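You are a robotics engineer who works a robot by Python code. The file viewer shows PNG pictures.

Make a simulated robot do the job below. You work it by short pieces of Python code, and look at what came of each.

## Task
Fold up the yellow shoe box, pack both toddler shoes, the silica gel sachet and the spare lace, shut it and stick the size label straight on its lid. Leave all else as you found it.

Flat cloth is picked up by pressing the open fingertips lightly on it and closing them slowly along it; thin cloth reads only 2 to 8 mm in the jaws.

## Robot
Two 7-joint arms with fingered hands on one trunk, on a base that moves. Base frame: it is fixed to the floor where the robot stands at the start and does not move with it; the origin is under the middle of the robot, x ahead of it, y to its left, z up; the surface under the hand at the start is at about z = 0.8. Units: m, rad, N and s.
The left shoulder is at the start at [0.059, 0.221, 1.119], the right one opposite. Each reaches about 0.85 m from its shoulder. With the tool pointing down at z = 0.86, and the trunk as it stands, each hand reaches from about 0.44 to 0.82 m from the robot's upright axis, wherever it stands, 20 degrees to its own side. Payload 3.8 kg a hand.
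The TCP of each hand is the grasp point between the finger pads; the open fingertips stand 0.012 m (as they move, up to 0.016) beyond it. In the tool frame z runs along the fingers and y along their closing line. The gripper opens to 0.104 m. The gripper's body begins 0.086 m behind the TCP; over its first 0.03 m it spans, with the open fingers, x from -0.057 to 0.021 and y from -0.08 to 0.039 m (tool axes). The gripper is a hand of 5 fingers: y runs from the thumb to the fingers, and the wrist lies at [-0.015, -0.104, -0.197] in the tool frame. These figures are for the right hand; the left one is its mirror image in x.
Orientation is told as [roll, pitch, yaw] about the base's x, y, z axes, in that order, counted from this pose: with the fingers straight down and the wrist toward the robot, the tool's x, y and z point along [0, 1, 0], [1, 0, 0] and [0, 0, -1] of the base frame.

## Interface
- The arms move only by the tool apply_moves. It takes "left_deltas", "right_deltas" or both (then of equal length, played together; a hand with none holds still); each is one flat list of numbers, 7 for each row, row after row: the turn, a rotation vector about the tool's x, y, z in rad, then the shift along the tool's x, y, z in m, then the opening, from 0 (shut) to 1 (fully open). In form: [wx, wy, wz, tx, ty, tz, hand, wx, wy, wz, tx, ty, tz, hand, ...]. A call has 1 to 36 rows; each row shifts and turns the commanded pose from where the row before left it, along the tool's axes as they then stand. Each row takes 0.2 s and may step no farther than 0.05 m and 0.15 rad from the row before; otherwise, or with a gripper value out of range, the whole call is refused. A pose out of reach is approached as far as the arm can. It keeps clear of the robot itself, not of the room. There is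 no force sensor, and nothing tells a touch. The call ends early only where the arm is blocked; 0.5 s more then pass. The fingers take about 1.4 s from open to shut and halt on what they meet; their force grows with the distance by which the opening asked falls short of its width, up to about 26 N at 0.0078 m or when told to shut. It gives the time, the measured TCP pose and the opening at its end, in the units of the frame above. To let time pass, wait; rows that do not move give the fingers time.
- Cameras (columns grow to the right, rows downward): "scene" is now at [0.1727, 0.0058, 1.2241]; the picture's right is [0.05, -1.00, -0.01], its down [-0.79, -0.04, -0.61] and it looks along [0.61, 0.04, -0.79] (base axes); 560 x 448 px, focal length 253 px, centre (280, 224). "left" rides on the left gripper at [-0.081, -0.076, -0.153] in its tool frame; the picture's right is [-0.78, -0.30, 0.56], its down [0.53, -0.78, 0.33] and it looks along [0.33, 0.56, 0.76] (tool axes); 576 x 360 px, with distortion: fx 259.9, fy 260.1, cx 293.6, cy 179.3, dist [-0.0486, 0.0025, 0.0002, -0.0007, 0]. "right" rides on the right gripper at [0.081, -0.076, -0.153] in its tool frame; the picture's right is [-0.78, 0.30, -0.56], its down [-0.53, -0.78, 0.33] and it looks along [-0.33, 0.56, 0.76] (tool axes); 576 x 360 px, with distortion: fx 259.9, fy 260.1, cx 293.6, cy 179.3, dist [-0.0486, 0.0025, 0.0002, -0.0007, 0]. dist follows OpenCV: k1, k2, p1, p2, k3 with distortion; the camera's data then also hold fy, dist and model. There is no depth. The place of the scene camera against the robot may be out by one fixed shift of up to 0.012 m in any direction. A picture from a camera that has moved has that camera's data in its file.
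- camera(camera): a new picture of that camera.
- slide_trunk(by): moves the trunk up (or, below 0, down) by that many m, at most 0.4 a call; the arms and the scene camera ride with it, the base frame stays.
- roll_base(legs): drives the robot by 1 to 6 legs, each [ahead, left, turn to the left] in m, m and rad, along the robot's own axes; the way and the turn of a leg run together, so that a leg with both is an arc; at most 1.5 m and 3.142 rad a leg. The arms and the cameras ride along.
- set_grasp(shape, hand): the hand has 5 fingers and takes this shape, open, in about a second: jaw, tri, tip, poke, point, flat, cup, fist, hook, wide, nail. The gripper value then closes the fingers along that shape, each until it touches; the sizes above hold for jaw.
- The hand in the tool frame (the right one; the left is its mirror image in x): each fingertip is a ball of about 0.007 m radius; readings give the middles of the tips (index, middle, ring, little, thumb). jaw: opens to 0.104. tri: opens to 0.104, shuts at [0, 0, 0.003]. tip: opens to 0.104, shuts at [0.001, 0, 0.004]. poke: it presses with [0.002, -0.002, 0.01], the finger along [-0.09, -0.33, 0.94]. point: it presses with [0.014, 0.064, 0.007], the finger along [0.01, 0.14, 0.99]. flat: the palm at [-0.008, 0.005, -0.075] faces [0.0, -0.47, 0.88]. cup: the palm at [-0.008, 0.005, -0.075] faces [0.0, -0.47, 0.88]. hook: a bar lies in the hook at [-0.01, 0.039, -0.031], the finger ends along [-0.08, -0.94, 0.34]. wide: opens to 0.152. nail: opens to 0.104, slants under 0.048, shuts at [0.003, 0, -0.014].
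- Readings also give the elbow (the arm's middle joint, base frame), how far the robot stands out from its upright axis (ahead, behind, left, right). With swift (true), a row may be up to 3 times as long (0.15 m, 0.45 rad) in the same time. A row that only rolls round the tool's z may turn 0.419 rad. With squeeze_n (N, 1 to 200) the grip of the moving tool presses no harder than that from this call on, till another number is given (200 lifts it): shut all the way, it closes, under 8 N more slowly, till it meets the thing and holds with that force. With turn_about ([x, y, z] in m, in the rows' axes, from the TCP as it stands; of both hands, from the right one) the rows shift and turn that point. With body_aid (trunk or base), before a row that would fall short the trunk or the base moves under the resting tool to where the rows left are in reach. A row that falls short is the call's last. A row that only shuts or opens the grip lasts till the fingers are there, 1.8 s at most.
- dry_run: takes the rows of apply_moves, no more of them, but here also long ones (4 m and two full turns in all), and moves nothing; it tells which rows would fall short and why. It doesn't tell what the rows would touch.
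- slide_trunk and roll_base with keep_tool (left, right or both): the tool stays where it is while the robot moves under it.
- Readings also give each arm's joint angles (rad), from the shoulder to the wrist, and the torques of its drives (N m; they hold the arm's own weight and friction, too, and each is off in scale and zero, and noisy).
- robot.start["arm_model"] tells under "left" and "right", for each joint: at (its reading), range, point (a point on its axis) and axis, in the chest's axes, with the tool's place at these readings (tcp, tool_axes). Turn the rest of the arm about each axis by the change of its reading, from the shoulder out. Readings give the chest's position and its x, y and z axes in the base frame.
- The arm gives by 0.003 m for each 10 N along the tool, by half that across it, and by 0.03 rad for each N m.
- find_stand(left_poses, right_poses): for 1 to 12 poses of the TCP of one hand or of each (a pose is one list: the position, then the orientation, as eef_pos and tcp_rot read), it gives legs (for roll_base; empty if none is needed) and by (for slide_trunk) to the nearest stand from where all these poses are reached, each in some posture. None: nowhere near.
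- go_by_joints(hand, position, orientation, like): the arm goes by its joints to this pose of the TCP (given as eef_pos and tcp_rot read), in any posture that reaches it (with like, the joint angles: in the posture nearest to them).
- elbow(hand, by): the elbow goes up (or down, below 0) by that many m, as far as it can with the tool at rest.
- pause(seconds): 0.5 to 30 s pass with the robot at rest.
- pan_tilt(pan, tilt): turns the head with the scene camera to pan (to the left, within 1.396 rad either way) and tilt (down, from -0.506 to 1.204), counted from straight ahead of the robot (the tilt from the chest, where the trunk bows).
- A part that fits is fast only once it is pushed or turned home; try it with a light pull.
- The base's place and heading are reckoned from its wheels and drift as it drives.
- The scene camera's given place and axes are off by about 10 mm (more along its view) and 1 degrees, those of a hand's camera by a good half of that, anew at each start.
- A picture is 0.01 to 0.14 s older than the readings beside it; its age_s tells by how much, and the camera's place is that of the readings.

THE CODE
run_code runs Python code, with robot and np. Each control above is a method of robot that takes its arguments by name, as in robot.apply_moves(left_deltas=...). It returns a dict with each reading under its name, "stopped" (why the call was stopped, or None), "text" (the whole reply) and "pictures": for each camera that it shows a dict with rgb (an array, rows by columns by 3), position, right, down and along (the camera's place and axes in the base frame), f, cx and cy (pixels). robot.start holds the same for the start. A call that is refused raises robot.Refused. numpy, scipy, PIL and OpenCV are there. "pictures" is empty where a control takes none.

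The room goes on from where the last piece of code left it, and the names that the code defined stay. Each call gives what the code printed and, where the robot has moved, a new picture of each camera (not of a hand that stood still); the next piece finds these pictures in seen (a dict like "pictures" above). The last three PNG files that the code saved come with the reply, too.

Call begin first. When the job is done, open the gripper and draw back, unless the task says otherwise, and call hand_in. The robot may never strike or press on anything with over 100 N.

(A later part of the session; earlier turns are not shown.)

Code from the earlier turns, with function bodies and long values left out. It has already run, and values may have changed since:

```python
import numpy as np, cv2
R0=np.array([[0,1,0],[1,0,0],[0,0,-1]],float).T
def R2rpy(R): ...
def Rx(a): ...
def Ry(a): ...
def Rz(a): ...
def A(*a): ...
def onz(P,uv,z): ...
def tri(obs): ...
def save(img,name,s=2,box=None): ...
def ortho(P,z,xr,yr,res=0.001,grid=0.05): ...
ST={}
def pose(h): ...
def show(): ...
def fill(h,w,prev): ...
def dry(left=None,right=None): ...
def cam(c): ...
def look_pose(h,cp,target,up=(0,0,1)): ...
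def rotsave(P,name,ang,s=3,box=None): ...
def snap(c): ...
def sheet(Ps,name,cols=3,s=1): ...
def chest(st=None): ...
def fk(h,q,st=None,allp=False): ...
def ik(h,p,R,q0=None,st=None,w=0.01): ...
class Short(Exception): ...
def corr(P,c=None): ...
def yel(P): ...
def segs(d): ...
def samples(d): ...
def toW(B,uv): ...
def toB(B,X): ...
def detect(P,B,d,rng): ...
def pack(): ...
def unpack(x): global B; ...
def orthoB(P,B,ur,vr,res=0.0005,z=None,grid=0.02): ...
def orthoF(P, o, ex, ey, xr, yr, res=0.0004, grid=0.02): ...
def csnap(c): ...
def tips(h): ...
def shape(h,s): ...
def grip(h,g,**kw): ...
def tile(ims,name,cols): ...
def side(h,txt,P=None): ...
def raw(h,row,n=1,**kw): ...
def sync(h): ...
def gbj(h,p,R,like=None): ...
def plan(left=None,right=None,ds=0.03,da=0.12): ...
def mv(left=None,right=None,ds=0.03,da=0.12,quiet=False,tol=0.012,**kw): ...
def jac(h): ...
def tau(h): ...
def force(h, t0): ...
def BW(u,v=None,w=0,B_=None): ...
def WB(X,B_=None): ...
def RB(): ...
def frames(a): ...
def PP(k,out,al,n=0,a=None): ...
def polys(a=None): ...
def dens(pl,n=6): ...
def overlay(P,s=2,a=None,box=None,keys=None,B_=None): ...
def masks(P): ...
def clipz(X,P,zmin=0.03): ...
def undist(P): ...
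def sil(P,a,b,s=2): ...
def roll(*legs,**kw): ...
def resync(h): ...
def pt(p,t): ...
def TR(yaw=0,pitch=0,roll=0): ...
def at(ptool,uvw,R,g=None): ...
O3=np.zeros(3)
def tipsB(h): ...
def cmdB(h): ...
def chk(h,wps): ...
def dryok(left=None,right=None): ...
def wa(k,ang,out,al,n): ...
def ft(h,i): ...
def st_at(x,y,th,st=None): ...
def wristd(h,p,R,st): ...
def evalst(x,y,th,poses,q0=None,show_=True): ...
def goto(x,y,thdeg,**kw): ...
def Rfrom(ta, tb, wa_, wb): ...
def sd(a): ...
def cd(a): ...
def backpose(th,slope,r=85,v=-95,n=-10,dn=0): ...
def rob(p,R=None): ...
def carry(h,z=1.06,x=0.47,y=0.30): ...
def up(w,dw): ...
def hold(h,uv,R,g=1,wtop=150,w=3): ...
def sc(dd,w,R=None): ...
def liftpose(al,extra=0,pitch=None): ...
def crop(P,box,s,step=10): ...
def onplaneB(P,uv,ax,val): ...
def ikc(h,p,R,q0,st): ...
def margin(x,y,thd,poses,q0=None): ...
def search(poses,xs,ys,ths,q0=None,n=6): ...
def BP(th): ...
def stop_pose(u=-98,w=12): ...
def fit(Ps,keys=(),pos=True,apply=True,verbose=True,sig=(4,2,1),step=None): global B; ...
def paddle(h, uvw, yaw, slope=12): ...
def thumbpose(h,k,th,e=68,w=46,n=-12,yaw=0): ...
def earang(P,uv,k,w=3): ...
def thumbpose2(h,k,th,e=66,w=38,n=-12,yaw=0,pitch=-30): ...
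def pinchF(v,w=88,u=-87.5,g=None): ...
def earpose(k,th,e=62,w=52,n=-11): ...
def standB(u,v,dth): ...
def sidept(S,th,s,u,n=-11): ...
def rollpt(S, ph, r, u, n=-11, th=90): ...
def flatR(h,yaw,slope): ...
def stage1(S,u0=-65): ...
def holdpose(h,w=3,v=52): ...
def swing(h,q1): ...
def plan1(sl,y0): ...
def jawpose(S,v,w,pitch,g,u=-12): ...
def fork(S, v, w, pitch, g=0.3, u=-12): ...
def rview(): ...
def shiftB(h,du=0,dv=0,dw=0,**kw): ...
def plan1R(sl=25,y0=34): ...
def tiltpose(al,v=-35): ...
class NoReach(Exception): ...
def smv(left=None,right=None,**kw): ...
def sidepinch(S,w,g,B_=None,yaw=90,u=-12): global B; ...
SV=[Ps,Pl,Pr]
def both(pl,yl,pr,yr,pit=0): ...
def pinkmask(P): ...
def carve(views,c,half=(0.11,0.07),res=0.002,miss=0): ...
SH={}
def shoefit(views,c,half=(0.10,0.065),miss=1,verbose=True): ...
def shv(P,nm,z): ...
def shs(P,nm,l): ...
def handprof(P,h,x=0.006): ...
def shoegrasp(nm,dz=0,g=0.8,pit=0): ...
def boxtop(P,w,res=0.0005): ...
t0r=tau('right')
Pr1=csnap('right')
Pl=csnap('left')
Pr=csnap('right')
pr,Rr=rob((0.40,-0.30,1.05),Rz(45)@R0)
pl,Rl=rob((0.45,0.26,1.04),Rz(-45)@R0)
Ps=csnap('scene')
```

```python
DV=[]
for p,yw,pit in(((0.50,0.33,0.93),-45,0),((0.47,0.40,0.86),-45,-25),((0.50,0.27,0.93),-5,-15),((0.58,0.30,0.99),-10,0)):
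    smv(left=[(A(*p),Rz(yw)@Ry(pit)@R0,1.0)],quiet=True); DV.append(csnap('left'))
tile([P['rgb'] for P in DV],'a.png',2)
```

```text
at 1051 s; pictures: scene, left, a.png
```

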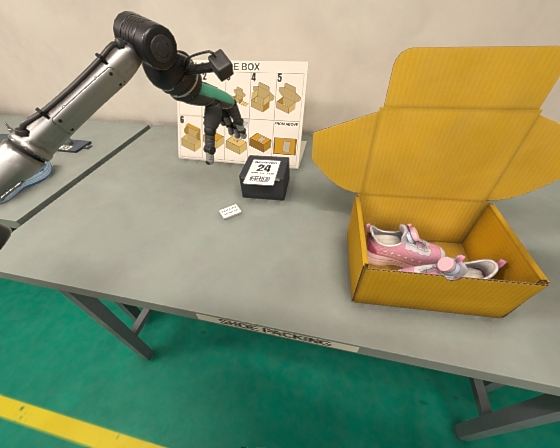

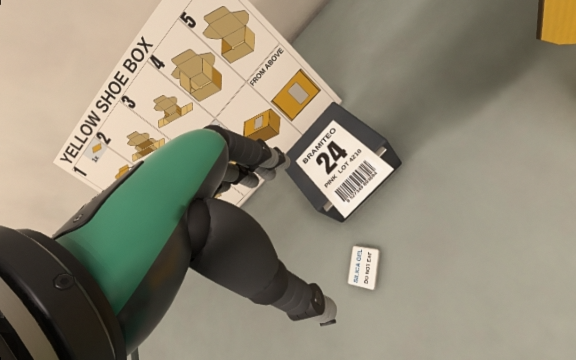

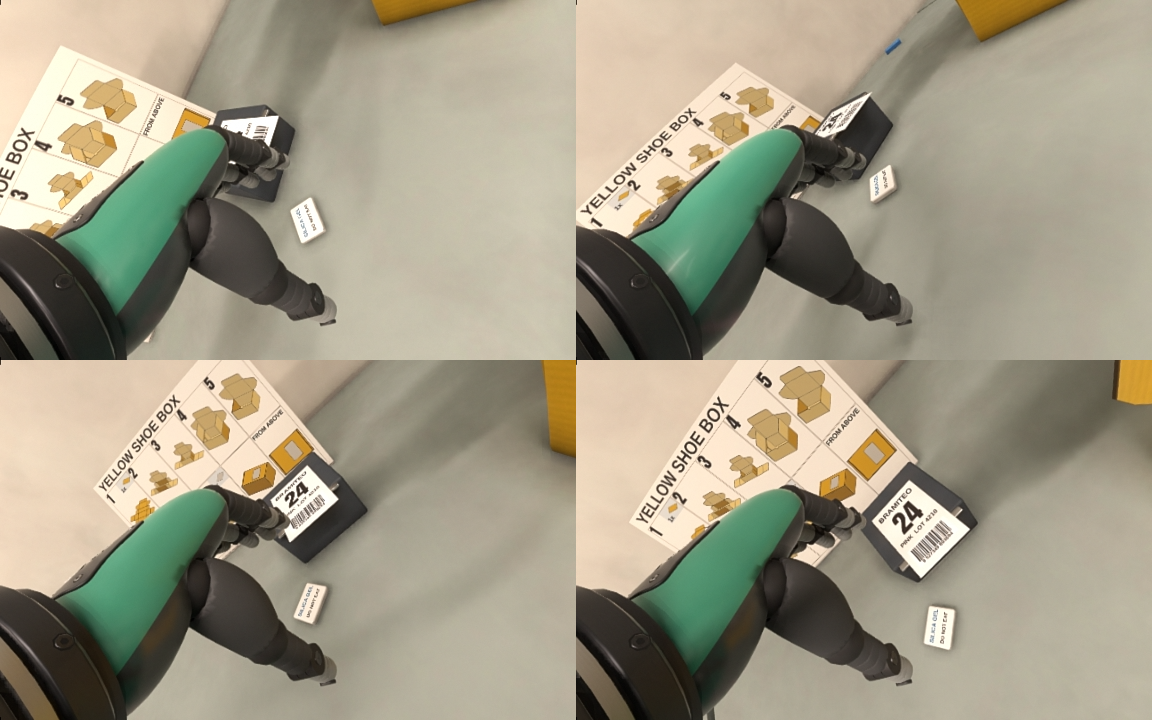

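```python
tile([crop(DV[0],(280,185,340,255),8),crop(DV[1],(278,150,338,220),8),crop(DV[2],(280,210,340,280),8),crop(DV[3],(334,232,394,302),8)],'a.png',2)
tile([crop(DV[1],(230,80,330,190),5),crop(DV[2],(262,85,372,195),5)[:,:500],crop(DV[3],(295,110,405,230),5)[:550,:500],crop(DV[0],(205,95,305,205),5)],'b.png',2)
```

```text
at 1051 s; pictures: a.png, b.png
```

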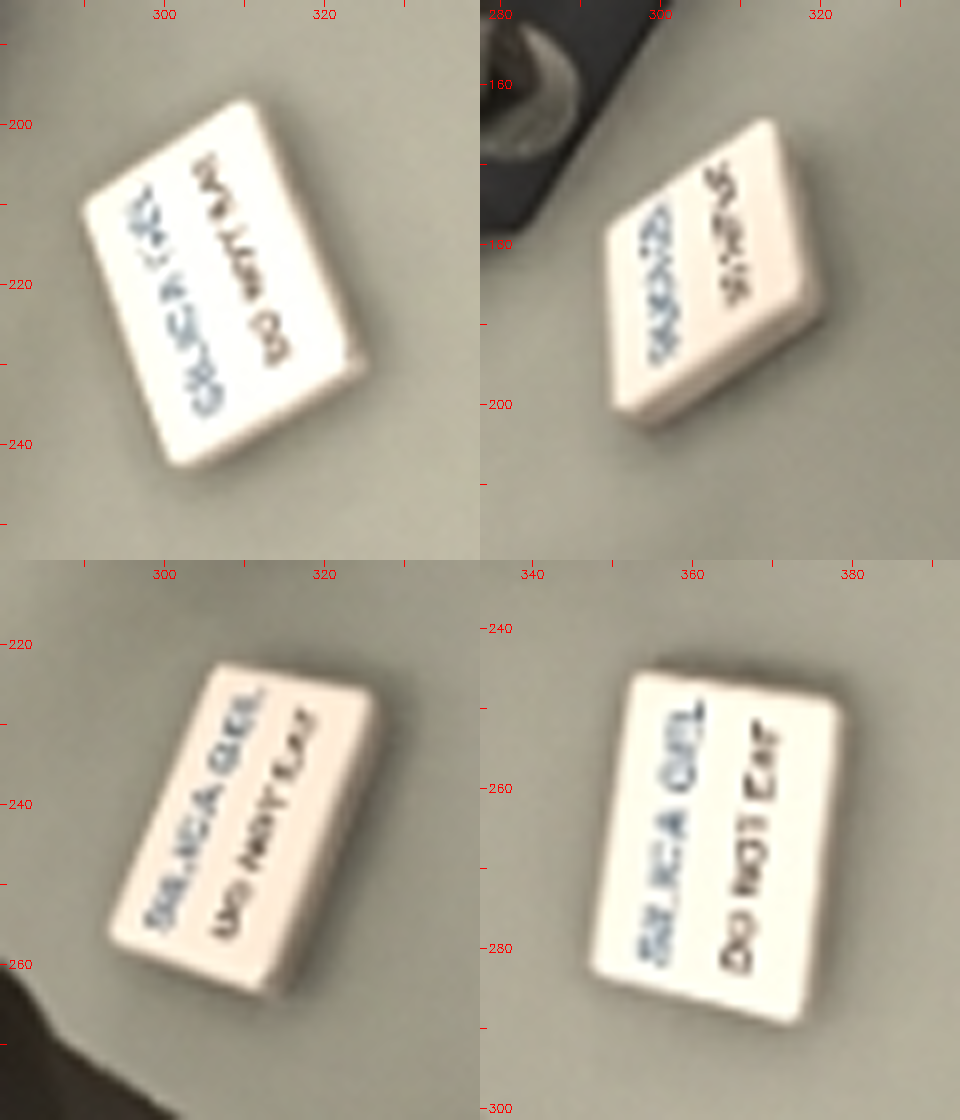

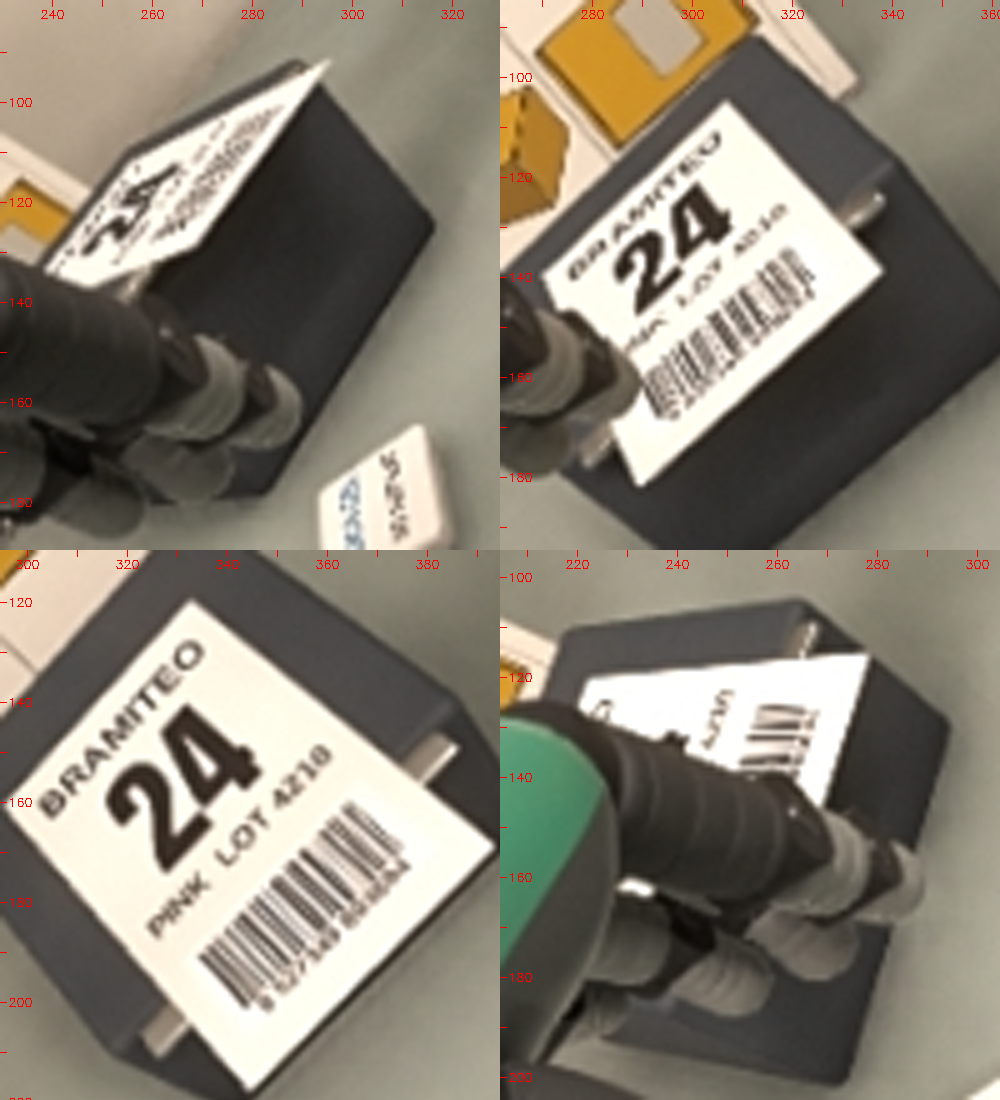

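```python
def T(*obs):
    X,e=tri([(DV[i],A(*uv)) for i,uv in obs]); print(np.round(X,4),np.round(e,1)); return X
print('sachet top corners')
s1=T((0,(289.5,210)),(1,(293,178.3)),(2,(306.3,222)),(3,(352.5,245)))
s2=T((0,(310.5,196)),(1,(314,164)),(2,(326.3,225.5)),(3,(379,248.5)))
s3=T((0,(324,229.5)),(1,(318,185.5)),(2,(312.5,263.5)),(3,(373.5,289.5)))
s4=T((0,(301.3,243.3)),(1,(294.3,200.5)),(2,(292.7,257)),(3,(347,283)))
SC=(s1+s2+s3+s4)/4; la=(s2+s1-s3-s4)/2; sa=(s1+s4-s2-s3)/2
print(SC,np.linalg.norm(la),np.degrees(np.arctan2(la[1],la[0])),np.linalg.norm(sa),np.degrees(np.arctan2(sa[1],sa[0])))
print('label')
lFR=T((0,(278.5,115.3)),(1,(295.8,91.3)),(2,(338.3,138.5)),(3,(393.7,169)))
lFL=T((1,(268.5,129)),(2,(289.5,182)),(3,(344.5,218)))
lBR=T((0,(221.5,120.3)),(2,(307,104.7)),(3,(332.7,119.5)))
lBL=T((2,(270.3,138.5)),(3,(295.5,161)))
print('disp'); dFR=T((0,(294.5,129.5)),(1,(316.3,125))); dFL=T((0,(274,201.5)),(1,(282,178.5))); dTR=T((0,(265,104.3)),(2,(339.5,116.5)),(3,(386,137.5)))
print('table z',onz(DV[1],(298.5,203.5),0.801),onz(DV[1],(320.5,188.5),0.801))
```

```text
sachet top corners
[0.6052 0.3189 0.8092] [0.6 0.6 0.7 0.7]
[0.581  0.2931 0.8084] [0.6 0.9 0.8 1.2]
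[0.5452 0.3277 0.8088] [0.9 0.9 1.3 0.6]
[0.5692 0.3529 0.8096] [0.5 0.8 1.3 0.6]
[0.57515708 0.32318588 0.80898566] 0.04969467163216649 -43.65130895897391 0.035091254352860674 46.63608850697217
label
[0.6191 0.2152 0.877 ] [0.8 0.8 1.1 0.8]
[0.6115 0.2914 0.8761] [0.8 0.5 0.5]
[0.7339 0.2264 0.8771] [1.5 0.8 0.8]
[0.723  0.3009 0.8789] [0.2 0.2]
disp
[0.6586 0.1983 0.8021] [0.3 0.3]
[0.6446 0.3153 0.8033] [0.8 0.7]
[0.6564 0.1976 0.8743] [0.4 1.4 1.6]
table z [0.57301348 0.35133114 0.801     ] [0.55032545 0.32662476 0.801     ]
at 1051 s; pictures: none, as the robot has not moved
```

```python
LAB=[lFR,lFL,lBL,lBR]
def sach(dz,g=0.43): return (A(SC[0],SC[1],0.801-0.008+dz),Rz(46.6)@R0,g)
ps=[sach(0.14),sach(0)]
res=search({'left':ps},[-0.12,-0.06,0.0,0.04],np.arange(-0.3,0.21,0.1),[5,20,35,50],n=10)
print(margin(*ST['robot x, y, heading'][:2],np.degrees(ST['robot x, y, heading'][2]),{'left':ps}))
print(robot.find_stand(left_poses=[[float(x) for x in list(p)+list(R2rpy(R))] for p,R,g in ps])['text'][:300])
```

```text
(0.63, 0.04, -0.3, 5, {'left': 0.63})
(0.51, 0.0, -0.2, 5, {'left': 0.51})
(0.51, 0.04, -0.2, 20, {'left': 0.51})
(0.5, 0.04, -0.2, 5, {'left': 0.5})
(0.48, 0.04, -0.1, 35, {'left': 0.48})
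(0.47, 0.0, -0.3, 5, {'left': 0.47})
(0.47, 0.0, -0.2, 20, {'left': 0.47})
(0.46, -0.06, -0.2, 5, {'left': 0.46})
(0.43, -0.06, -0.1, 5, {'left': 0.43})
(0.42, 0.0, -0.1, 20, {'left': 0.42})
{'left': 0.37}
legs: []
by: -0.1
at 1051 s; pictures: scene
```

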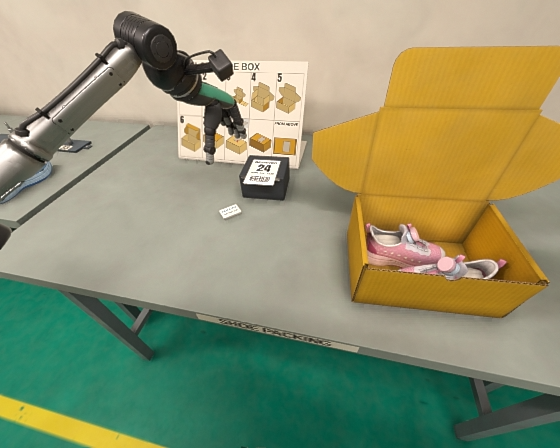

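```python
smv(left=[(A(0.53,0.33,0.98),Rz(10)@R0,1)],quiet=True)
shape('left','nail'); grip('left',0.44)
ftl=np.array(ST['left_fingertips']); print(np.round(ftl*1000,1),ST['left_finger_gap'])
NM=A(-0.003,0,-0.014)
def sach(dz,g=0.44):
    R=Rz(46.6)@R0; return (A(SC[0],SC[1],0.801+0.0055+dz)-R@NM,R,g)
chk('left',[sach(0.14),sach(0)])
smv(left=[sach(0.14),sach(0.03)],ds=0.015)
P=csnap('left'); tp=tips('left'); print(np.round(tp,4))
tile([ortho(P,0.809,(0.53,0.63),(0.27,0.38),res=0.00025,grid=0.01)],'a.png',1); show()
```

```text
[[ -1.4  30.3 -13.1]
 [  8.8  -5.  -47.2]
 [ 24.6  -7.5 -54. ]
 [ 35.8  -7.8 -61.6]
 [ -0.5 -30.8 -15.3]] 0.0455
left ik worst 0.0 q end [ 1.17  0.65 -1.1   1.44  0.48 -1.49  1.42]
left at [0.5733 0.3269 0.8209] err mm [ 0.3  1.7 -1.6] deg [-0.   0.2  0. ] gap 0.0455
[[0.5952 0.348  0.8339]
 [0.5636 0.3293 0.8681]
 [0.5504 0.3383 0.875 ]
 [0.5421 0.3458 0.8826]
 [0.5526 0.3042 0.8363]]
left [0.5733 0.3269 0.8209] [ 0.1  0.1 46.6] gap 0.0455 nail q [ 1.2   0.66 -1.07  1.48  0.5  -1.55  1.39] elb [0.21 0.42 1.  ]
right [ 0.3878 -0.2485  1.0471] [ 0.1  0.1 49.8] gap 0.0312 jaw q [ 1.66  1.68 -1.07  2.15  1.98 -1.28 -0.27] elb [ 0.06 -0.49  1.13]
t 1057.5 stopped None base [-0.0386, 0.0211, 0.084] trunk [-0.198, 0.258]
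at 1057 s; pictures: scene, left, a.png
```

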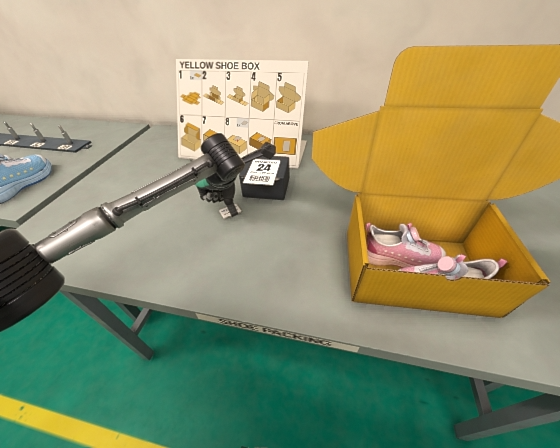

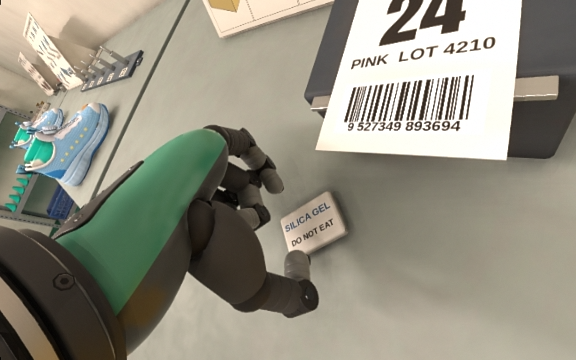

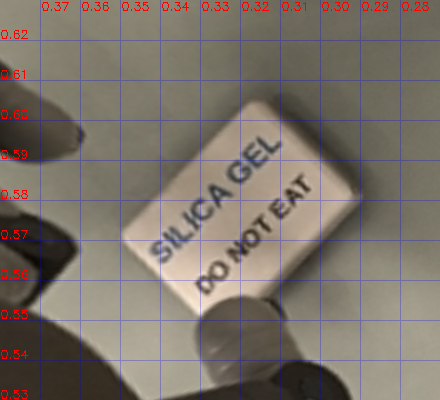

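```python
DV.append(P)
SC[:2]=(0.5757,0.3205); NM=A(-0.001,0,-0.014)
smv(left=[sach(0.012)],ds=0.006); t0l=tau('left')
for dz in(0.003,0.0,-0.002):
    smv(left=[sach(dz)],ds=0.004,quiet=True); f=force('left',t0l); print(dz,np.round(f,1),np.round(tips('left')[[0,4]],4))
    if f[2]<-2.5: break
grip('left',0,squeeze_n=5); print(ST['left_finger_gap'])
smv(left=[sach(0.03,0)],ds=0.008); print(ST['left_finger_gap'])
save(csnap('left'),'a.png',3,box=(200,120,400,330))
```

```text
left at [0.5734 0.3211 0.8039] err mm [-1.6 -0.1 -0.6] deg [ 0.1  0.2 -0.1] gap 0.0455
0.003 [ 2.1 -0.5 -1. ] [[0.597  0.3436 0.8083]
 [0.5544 0.2998 0.8107]]
0.0 [ 0.4 -1.1 -2.2] [[0.5963 0.3439 0.8064]
 [0.5537 0.3001 0.8086]]
-0.002 [ 0.4 -1.6 -4.1] [[0.5983 0.342  0.8075]
 [0.5557 0.2982 0.8097]]
0.0373
left at [0.5745 0.3202 0.822 ] err mm [-0.5 -1.  -0.5] deg [-0.   0.1 -0.1] gap 0.0304
0.0304
at 1063 s; pictures: scene, left, a.png
```

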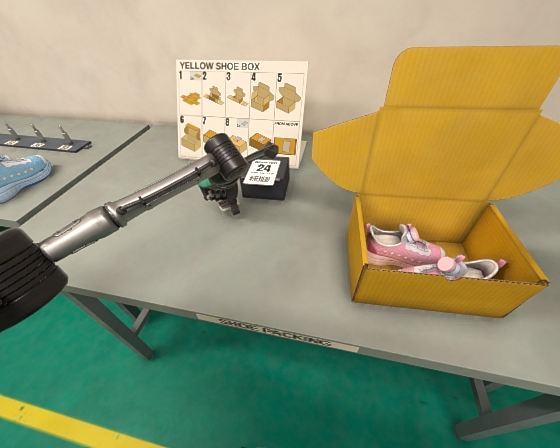

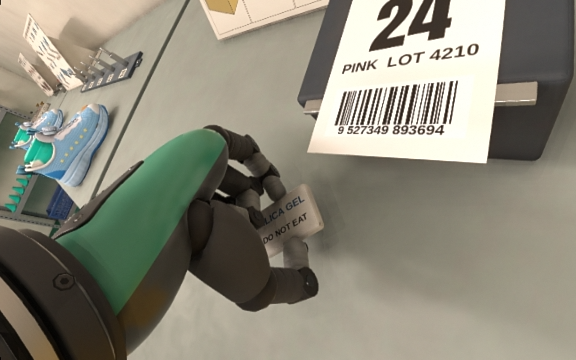

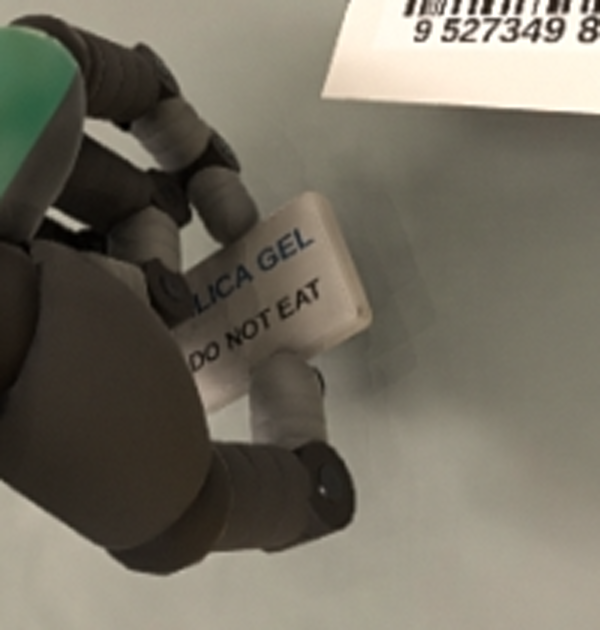

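```python
smv(left=[sach(0.13,0),(A(0.47,0.25,1.0),Rz(0)@R0,0)],ds=0.015,da=0.1); print(ST['left_finger_gap'])
from scipy.spatial import cKDTree
# shoe hull in its own frame
m,yaw=SH['R']; G=carve(SV,(0.405,0.512),half=(0.10,0.065),miss=1)
Gs=(G-A(m[0],m[1],0.801))@Rz(yaw)*1000; Gs=Gs[(np.abs(Gs[:,1])<35)&(np.abs(Gs[:,0])<85)]
Gs=np.vstack([Gs,Gs*[1,-1,1]])[::3]
def shoeB(u,v,yaw): return Gs@Rz(yaw).T+A(u,v,0)
SHB=np.vstack([shoeB(-39,-23,94),shoeB(27,24,-88)]); tree=cKDTree(SHB)
def caps(h,gap=32):
    e=(gap-45)/2
    ch=[[(-13,28,-82,12),(-7,48+e*.6,-47,10),(-3,47+e,-23,9),(-1,30+e,-13,7)],
        [(8,30,-88,12),(8,34,-47,11),(9,-5,-47,9)],[(28,28,-90,12),(27,31,-52,11),(25,-7,-54,9)],[(46,24,-92,12),(42,25,-58,10),(36,-8,-62,9)],
        [(-8,-30,-88,17),(-3,-50-e*.6,-52,14),(-1,-52-e,-23,11),(0,-31-e,-15,7)],
        [(-8,22,-92,16),(42,20,-98,16)],[(-5,-15,-105,18),(38,-15,-108,18)],[(15,-55,-130,33),(15,-104,-197,42)],[(-81,-76,-158,26),(-20,-76,-158,10)]]
    out=[]
    for c in ch:
        c=np.array(c,float)
        for a,b in zip(c[:-1],c[1:]): out+=list(np.linspace(a,b,5))
    out=np.array(out)
    if h=='right': out[:,0]*=-1
    return out
def clear(C,pw,Rb):
    X=pw+C[:,:3]@Rb.T; r=C[:,3]
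    d=tree.query(X)[0]-r
    top=np.maximum(X[:,2]-118,0)
    dF=np.hypot(X[:,0]+87,top)-r; dS=np.hypot(np.maximum(np.abs(np.abs(X[:,1])-124)-6,0),top)-r; dB=86+X[:,2]*0.02-X[:,0]-r
    ins=((X[:,0]>-87)&(np.abs(X[:,1])<118))|(X[:,2]>118)
    return min(d.min(),dF.min(),dS.min(),dB.min(),(X[:,2]-r).min()),ins.all()
def lowest(h,half,regions,yaws,gap,n=6000,mar=3,seed=0):
    rng=np.random.default_rng(seed); C=caps(h,gap); res=[]
    for i in range(n):
        (u0,u1),(v0,v1)=regions[i%len(regions)]
        yw=rng.uniform(*yaws); pit=rng.uniform(-20,20); ro=rng.uniform(-30,30); Rb=Rz(yw)@Ry(pit)@Rx(ro)@R0
        u,v=rng.uniform(u0,u1),rng.uniform(v0,v1)
        cs=np.array([[a*half[0],b*half[1],0] for a in(-1,1) for b in(-1,1)])@Rb.T+A(u,v,0)
        if np.abs(cs[:,1]).max()>113 or np.abs(cs[:,0]).max()>82: continue
        best=None
        for w in range(90,10,-4):
            c,ok=clear(C,A(u,v,w)-Rb@A(0,0,-14),Rb)
            if c<mar or not ok: break
            best=w
        if best: res.append((best,round(u),round(v),round(yw),round(pit),round(ro)))
    res.sort(key=lambda r:(r[0]+0.1*abs(r[4])+0.1*abs(r[5]))); return res[:8]
for r in lowest('left',(25,17.5),[((15,60),(-95,-78)),((-60,-25),(80,95))],(-110,40),42): print(r)
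```

```text
left at [0.4705 0.251  1.0005] err mm [0.5 1.  0.5] deg [ 0.3  0.1 -0. ] gap 0.0303
0.0303
(74, -33, 85, 34, -12, 23)
(74, 28, -80, 29, 14, -22)
(78, 32, -78, 30, 3, -21)
(78, -28, 81, 35, -13, 18)
(78, 24, -78, 24, 17, -21)
(78, -31, 85, 35, -11, 29)
(78, -25, 83, 35, -19, 26)
(82, -27, 83, 34, -17, 10)
at 1067 s; pictures: scene, left
```

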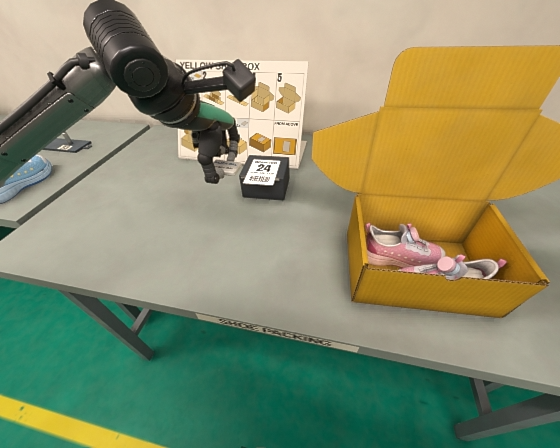

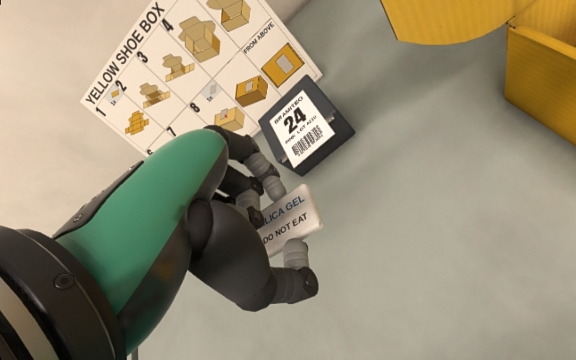

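```python
def gentle(h,half,region,yaws,gap,n=5000,mar=2,seed=0):
    rng=np.random.default_rng(seed); C=caps(h,gap); res=[]; t2=cKDTree(SHB[:,:2])
    for i in range(n):
        (u0,u1),(v0,v1)=region
        yw=rng.uniform(*yaws); pit=rng.uniform(-15,15); ro=rng.uniform(-25,25); Rb=Rz(yw)@Ry(pit)@Rx(ro)@R0
        u,v=rng.uniform(u0,u1),rng.uniform(v0,v1)
        cs=np.array([[a*half[0],b*half[1],0] for a in(-1,0,1) for b in(-1,0,1)])@Rb.T+A(u,v,0)
        if np.abs(cs[:,1]).max()>108 or cs[:,0].max()>82 or cs[:,0].min()<-68: continue
        best=None
        for w in range(100,10,-4):
            c,ok=clear(C,A(u,v,w)-Rb@A(0,0,-14),Rb)
            if c<mar or not ok or tree.query(cs+A(0,0,w))[0].min()<5: break
            best=w
        if best:
            ix=t2.query_ball_point([u,v],6); top=SHB[ix,2].max() if ix else 0
            res.append((best,round(top),round(u),round(v),round(yw),round(pit),round(ro)))
    res.sort(key=lambda r:(r[0]+0.1*abs(r[5])+0.1*abs(r[6]))); return res[:14]
for r in gentle('left',(25,17.5),((-50,65),(-90,90)),(-110,45),42,n=9000): print(r)
```

```text
(56, 7, 29, -63, 44, 8, -5)
(60, 41, 22, -45, -72, 13, 7)
(60, 41, 24, -44, -62, 14, 24)
(64, 39, 26, -46, -64, 6, 22)
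(64, 33, 41, -49, -77, 11, 17)
(64, 21, 41, -55, -103, 11, 22)
(68, 51, 37, -32, -40, 0, 14)
(68, 41, -34, 44, -105, -6, -10)
(68, 37, -37, 50, -98, 0, 16)
(68, 49, 29, -32, -41, 7, 18)
(68, 37, 44, -45, -56, 2, 24)
(68, 35, 31, -50, -83, 6, 22)
(72, 35, -37, 52, -84, 1, -2)
(72, 45, 23, -36, -48, 3, 2)
at 1067 s; pictures: none, as the robot has not moved
```

```python
pl,Rl=rob((0.43,0.22,1.03),Rz(-50)@R0)
smv(left=[(pl,Rl,0)],da=0.1)
goto(-0.06,-0.25,8); resync('left'); resync('right'); pt(0,0.65)
Ps=csnap('scene'); fit([Ps],keys=['lid'],sig=(8,4,2,1)); print(ST['left_finger_gap'])
Rs=TR(-72,13,8)
wp=[at(NM,(5,0,185),TR(-72,5,0),0),at(NM,(22,-50,150),Rs,0),at(NM,(22,-50,85),Rs,0)]
print(clear(caps('left',42),A(22,-50,62)-(RB().T@Rs)@A(0,0,-14),RB().T@Rs))
smv(left=wp,ds=0.015)
Ps=csnap('scene'); Pl=csnap('left'); Pr=csnap('right')
save(overlay(Ps,3,box=(160,100,400,300)),'a.png',1); tile([overlay(Pl,1),overlay(Pr,1)],'b.png',2)
```

```text
left at [0.3724 0.2761 1.0317] err mm [ 1.  -0.3  1.7] deg [-0.2  0.   0. ] gap 0.0302
base [-0.0638, -0.2497, 0.138] None
left gbj at [0.3376 0.0268 1.0325] q [ 1.16  1.33 -0.58  2.16  1.75 -1.35 -0.08] None
right gbj at [ 0.3812 -0.4958  1.0475] q [ 1.65  1.68 -1.07  2.14  1.98 -1.28 -0.27] None
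fit 7487 -> 7032 B [ 0.4932 -0.1128] 6.9 {'F': 89.0, 'Bk': 88.2, 'eFL': 86.0, 'eFR': 87.0, 'eBL': 88.0, 'eBR': 87.0, 'oL': 90.0, 'oR': 90.0, 'r1L': 90.0, 'r1R': 90.0, 'r2L': 90.0, 'r2R': 90.0, 'lid': -0.5}
0.0302
(np.float64(4.009104643724115), np.True_)
left at [ 0.524  -0.1553  0.8758] err mm [ 1.6  0.5 -0.6] deg [-0.1 -0.3  0.2] gap 0.0303
at 1079 s; pictures: scene, right, left, a.png, b.png
```

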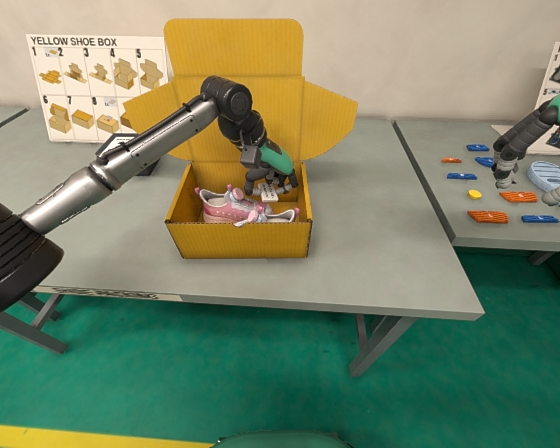

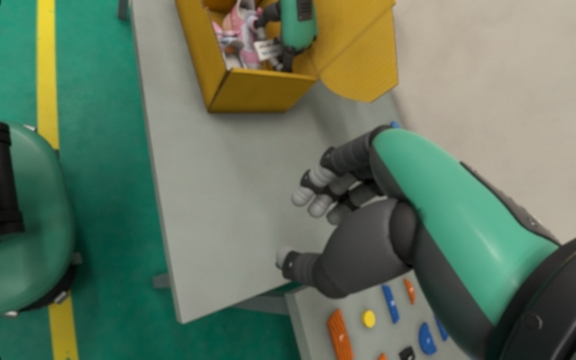

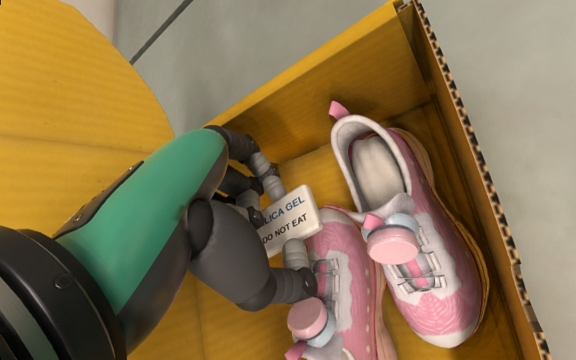

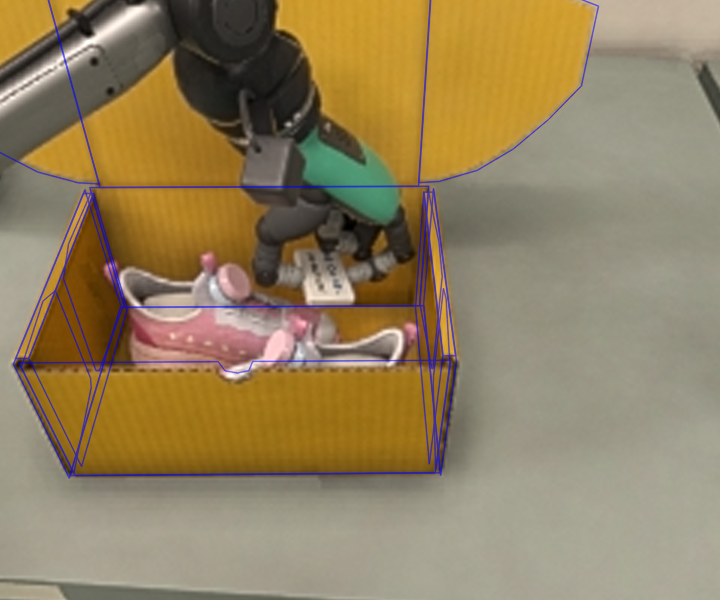

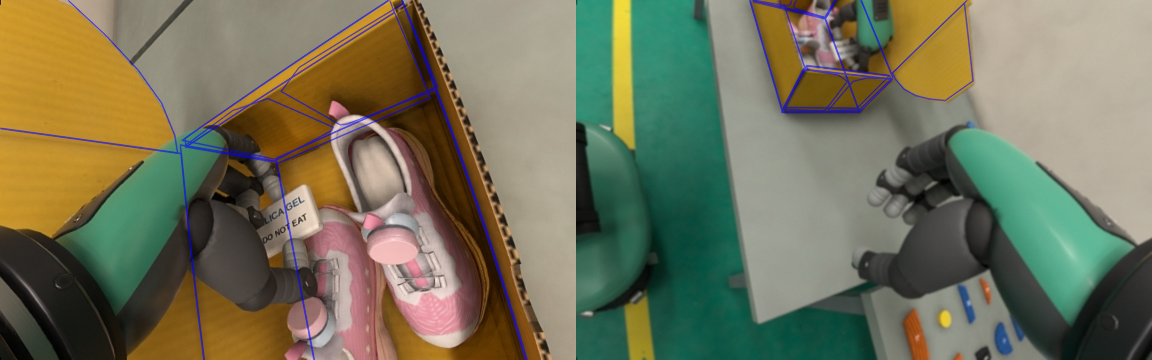

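```python
t0l=tau('left')
for w in(70,62,56):
    smv(left=[at(NM,(22,-56,w),Rs,0)],ds=0.005,quiet=True); f=force('left',t0l); print(w,np.round(f,1),ST['left_finger_gap'])
    if f[2]<-3: break
Pa=csnap('left')
grip('left',0.42)
Pb=csnap('left')
smv(left=[at(NM,(22,-54,100),Rs,0.42),at(NM,(10,-40,170),TR(-72,5,0),0.42),at(NM,(-20,40,200),TR(-60,0,0),0.42)],ds=0.015)
Pc=csnap('left')
tile([Pa['rgb'],Pb['rgb']],'a.png',2); save(boxtop(Pc,5),'b.png',1.5)
```

```text
70 [-0.3 -0.3  0.5] 0.0303
62 [-0.8 -0.1  1. ] 0.0303
56 [-0.2  0.   0.5] 0.0303
left at [ 0.4707 -0.0719  0.9911] err mm [1.4 3.  0.3] deg [-0.3 -0.3  0.3] gap 0.0433
at 1088 s; pictures: scene, left, a.png, b.png
```

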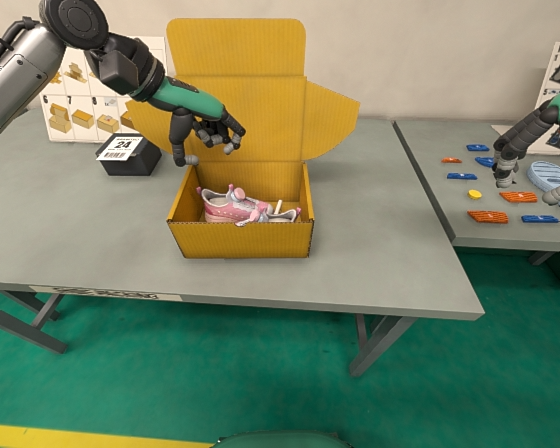

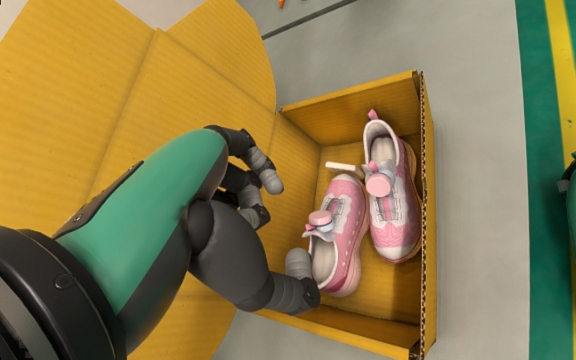

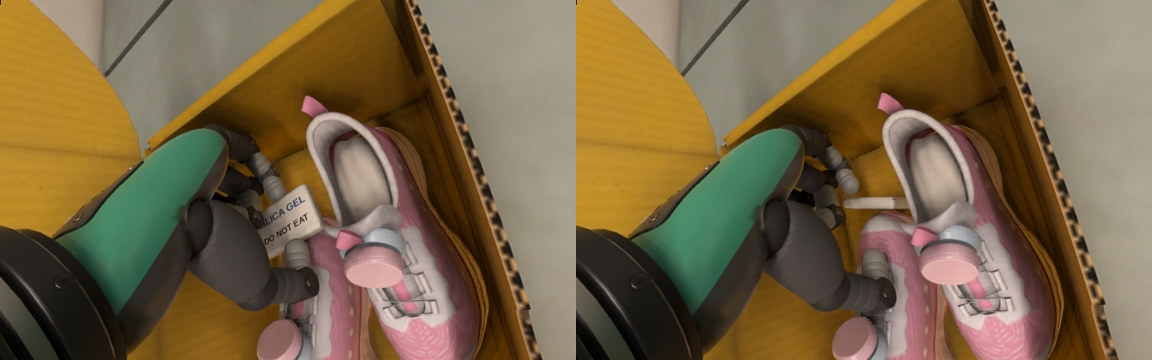

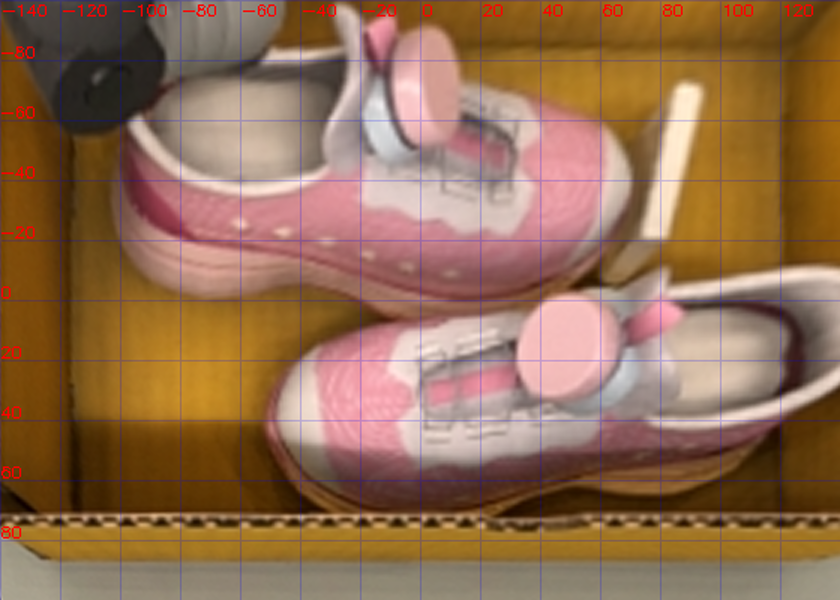

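```python
pl,Rl=rob((0.36,0.28,1.06),Rz(-50)@R0)
smv(left=[(pl,Rl,0.42)],right=[(A(0.62,-0.47,1.0),Rz(25)@Ry(-20)@R0,1)],da=0.1)
LV=[csnap('right')]
smv(right=[(A(0.74,-0.44,0.92),Rz(20)@Ry(-35)@R0,1)],da=0.1); LV.append(csnap('right'))
tile([P['rgb'] for P in LV],'a.png',2)
for yw in(0,45,90):
    r=robot.find_stand(right_poses=[[1.02,-0.23,0.80,0,0,float(np.radians(yw))],[1.02,-0.23,0.9,0,0,float(np.radians(yw))]]); print(yw,r['text'][:200])
print(ST['chest position'],ST['chest axes'],ST['trunk travel left (down, up)'])
```

```text
left at [0.2556 0.076  1.0585] err mm [ 1.3 -1.3 -1.5] deg [ 0.  -0.2 -0.1] gap 0.0433
right at [ 0.6172 -0.4694  1.0006] err mm [-2.8  0.6  0.6] deg [-0.2  0.2  0.1] gap 0.0976
right at [ 0.7397 -0.4389  0.9194] err mm [-0.3  1.1 -0.6] deg [0.  0.2 0.1] gap 0.0975
0 legs: [[0.225, 0.0, 0.0], [0.0, 0.0, 1.047]]
by: 0.0
45 legs: [[0.225, 0.0, 0.0], [0.0, 0.0, 1.047]]
by: 0.0
90 legs: None
by: None
[-0.0386, -0.2461, 1.1248] [[0.9755, 0.134, -0.1745], [-0.1361, 0.9907, -0.0001], [0.1729, 0.0239, 0.9847]] [-0.199, 0.258]
at 1093 s; pictures: scene, right, left, a.png
```

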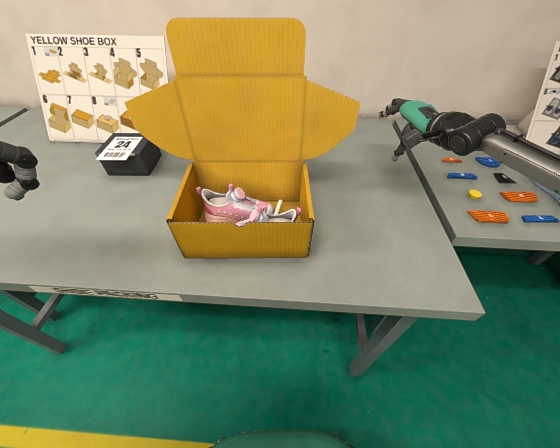

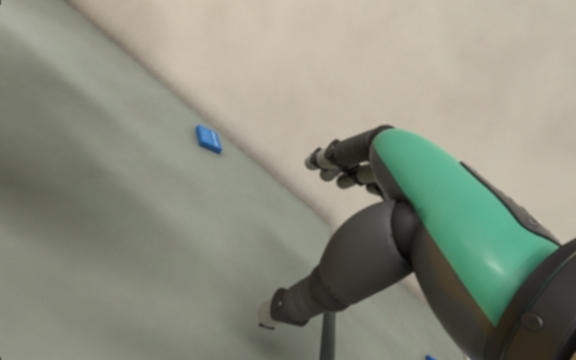

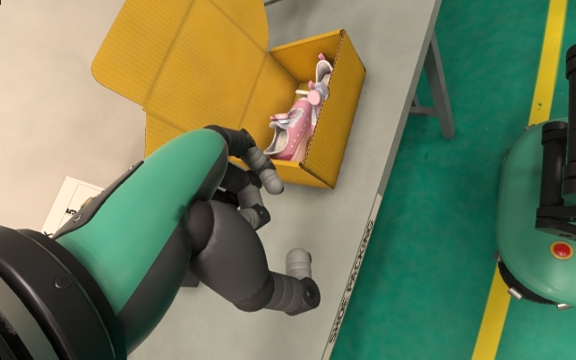

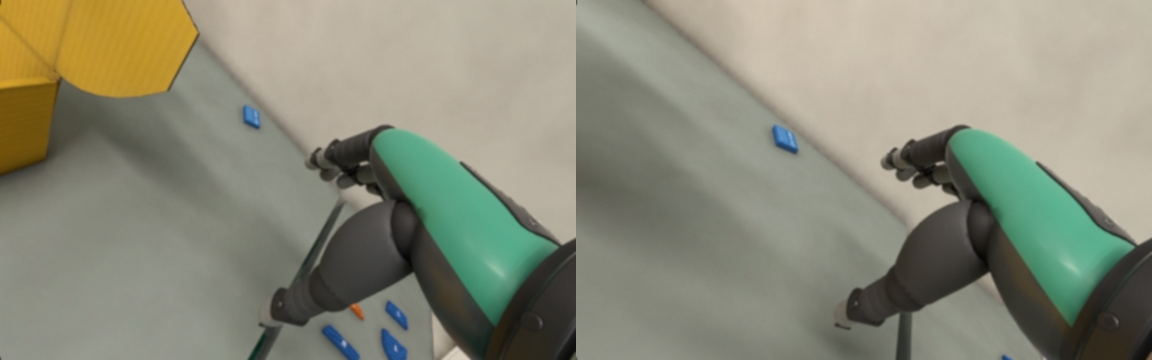

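```python
tile([crop(LV[0],(232,95,272,135),12),crop(LV[1],(188,118,228,158),12)],'a.png',2)
tile([ortho(P,0.808,(0.95,1.15),(-0.33,-0.13),res=0.0004,grid=0.02) for P in LV],'b.png',2)
Ps=csnap('scene')
print('front edge',onz(Ps,(484,314),0.801),onz(Ps,(100,286),0.801),'right edge',onz(Ps,(393,121),0.801),'foot',onz(Ps,(355,376),0.0),onz(Ps,(62,352),0))
print('back edge',onz(LV[1],(100,38),0.801),onz(LV[1],(300,200),0.801))
print('base front',onz(Ps,(280,431),0.25),onz(Ps,(280,431),0.3))
```

```text
front edge [ 0.33760334 -0.57004844  0.801     ] [0.31422217 0.14016219 0.801     ] right edge [ 1.08472331 -0.55184097  0.801     ] foot [ 0.39889728 -0.52458317  0.        ] [0.35022518 0.78832834 0.        ]
back edge [1.04332564 0.07622049 0.801     ] [ 1.09483133 -0.45351337  0.801     ]
base front [ 0.16812349 -0.22495475  0.25      ] [ 0.16535569 -0.22508964  0.3       ]
at 1095 s; pictures: a.png, b.png
```

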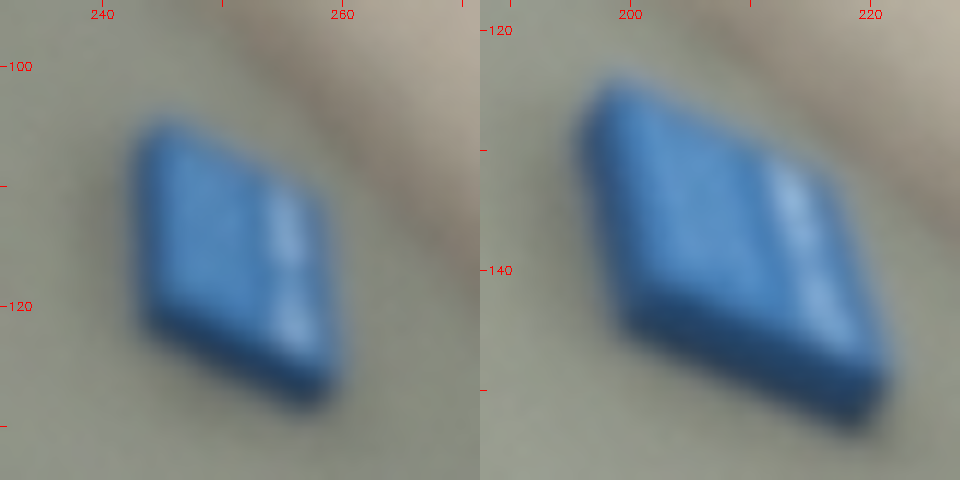

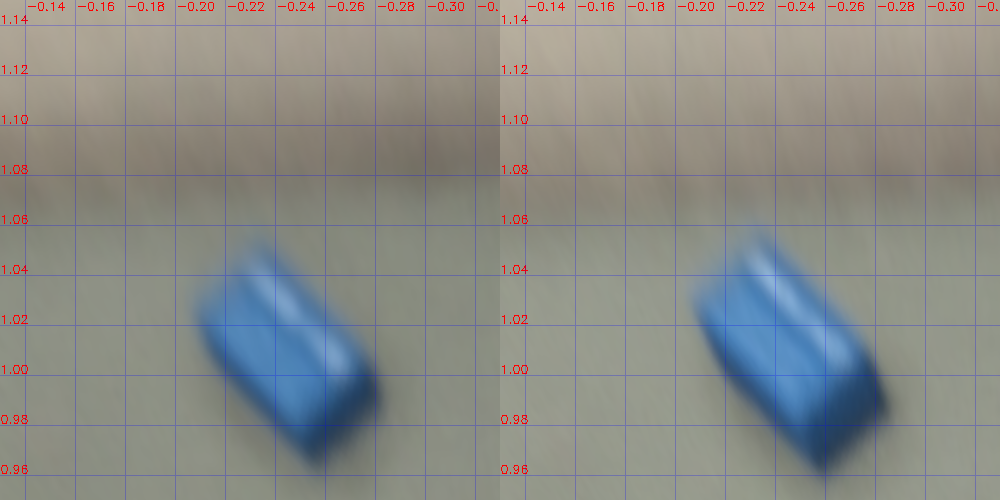

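```python
smv(right=[(A(0.55,-0.48,1.0),Rz(45)@Ry(-20)@R0,1)],da=0.1)
shape('right','hook')
for g in(1,0.7,0.4):
    grip('right',g); print(g,np.round(np.array(ST['right_fingertips'])*1000).tolist())
grip('right',1)
pl,Rl=look_pose('left',A(0.25,0.22,1.05),A(-0.1,-0.25,0.7))
print(np.round(pl,3),np.round(np.degrees(R2rpy(Rl))))
pl,Rl=rob((0.36,0.25,1.0),Rz(-115)@Ry(15)@R0)
if dryok(left=[(pl,Rl,0.42)]): mv(left=[(pl,Rl,0.42)])
Pl=csnap('left'); save(Pl,'a.png',2)
```

```text
right at [ 0.5494 -0.4802  1.0002] err mm [-0.6 -0.2  0.2] deg [ 0.2 -0.   0. ] gap 0.0975
1 [[9.0, 33.0, -16.0], [-10.0, 37.0, -9.0], [-28.0, 32.0, -15.0], [-46.0, 21.0, -30.0], [49.0, 48.0, -42.0]]
0.7 [[9.0, 18.0, -26.0], [-9.0, 20.0, -20.0], [-26.0, 15.0, -25.0], [-46.0, 9.0, -38.0], [50.0, 48.0, -41.0]]
0.4 [[8.0, 9.0, -37.0], [-10.0, 10.0, -32.0], [-27.0, 5.0, -38.0], [-44.0, 1.0, -49.0], [50.0, 49.0, -41.0]]
[0.167 0.106 0.925] [ -43.  -22. -108.]
dry: every row is in reach
left at [0.2594 0.0485 0.9985] err mm [ 1.   1.  -1.5] deg [-0.2 -0.2 -0.2] gap 0.0433
at 1105 s; pictures: scene, right, left, a.png
```

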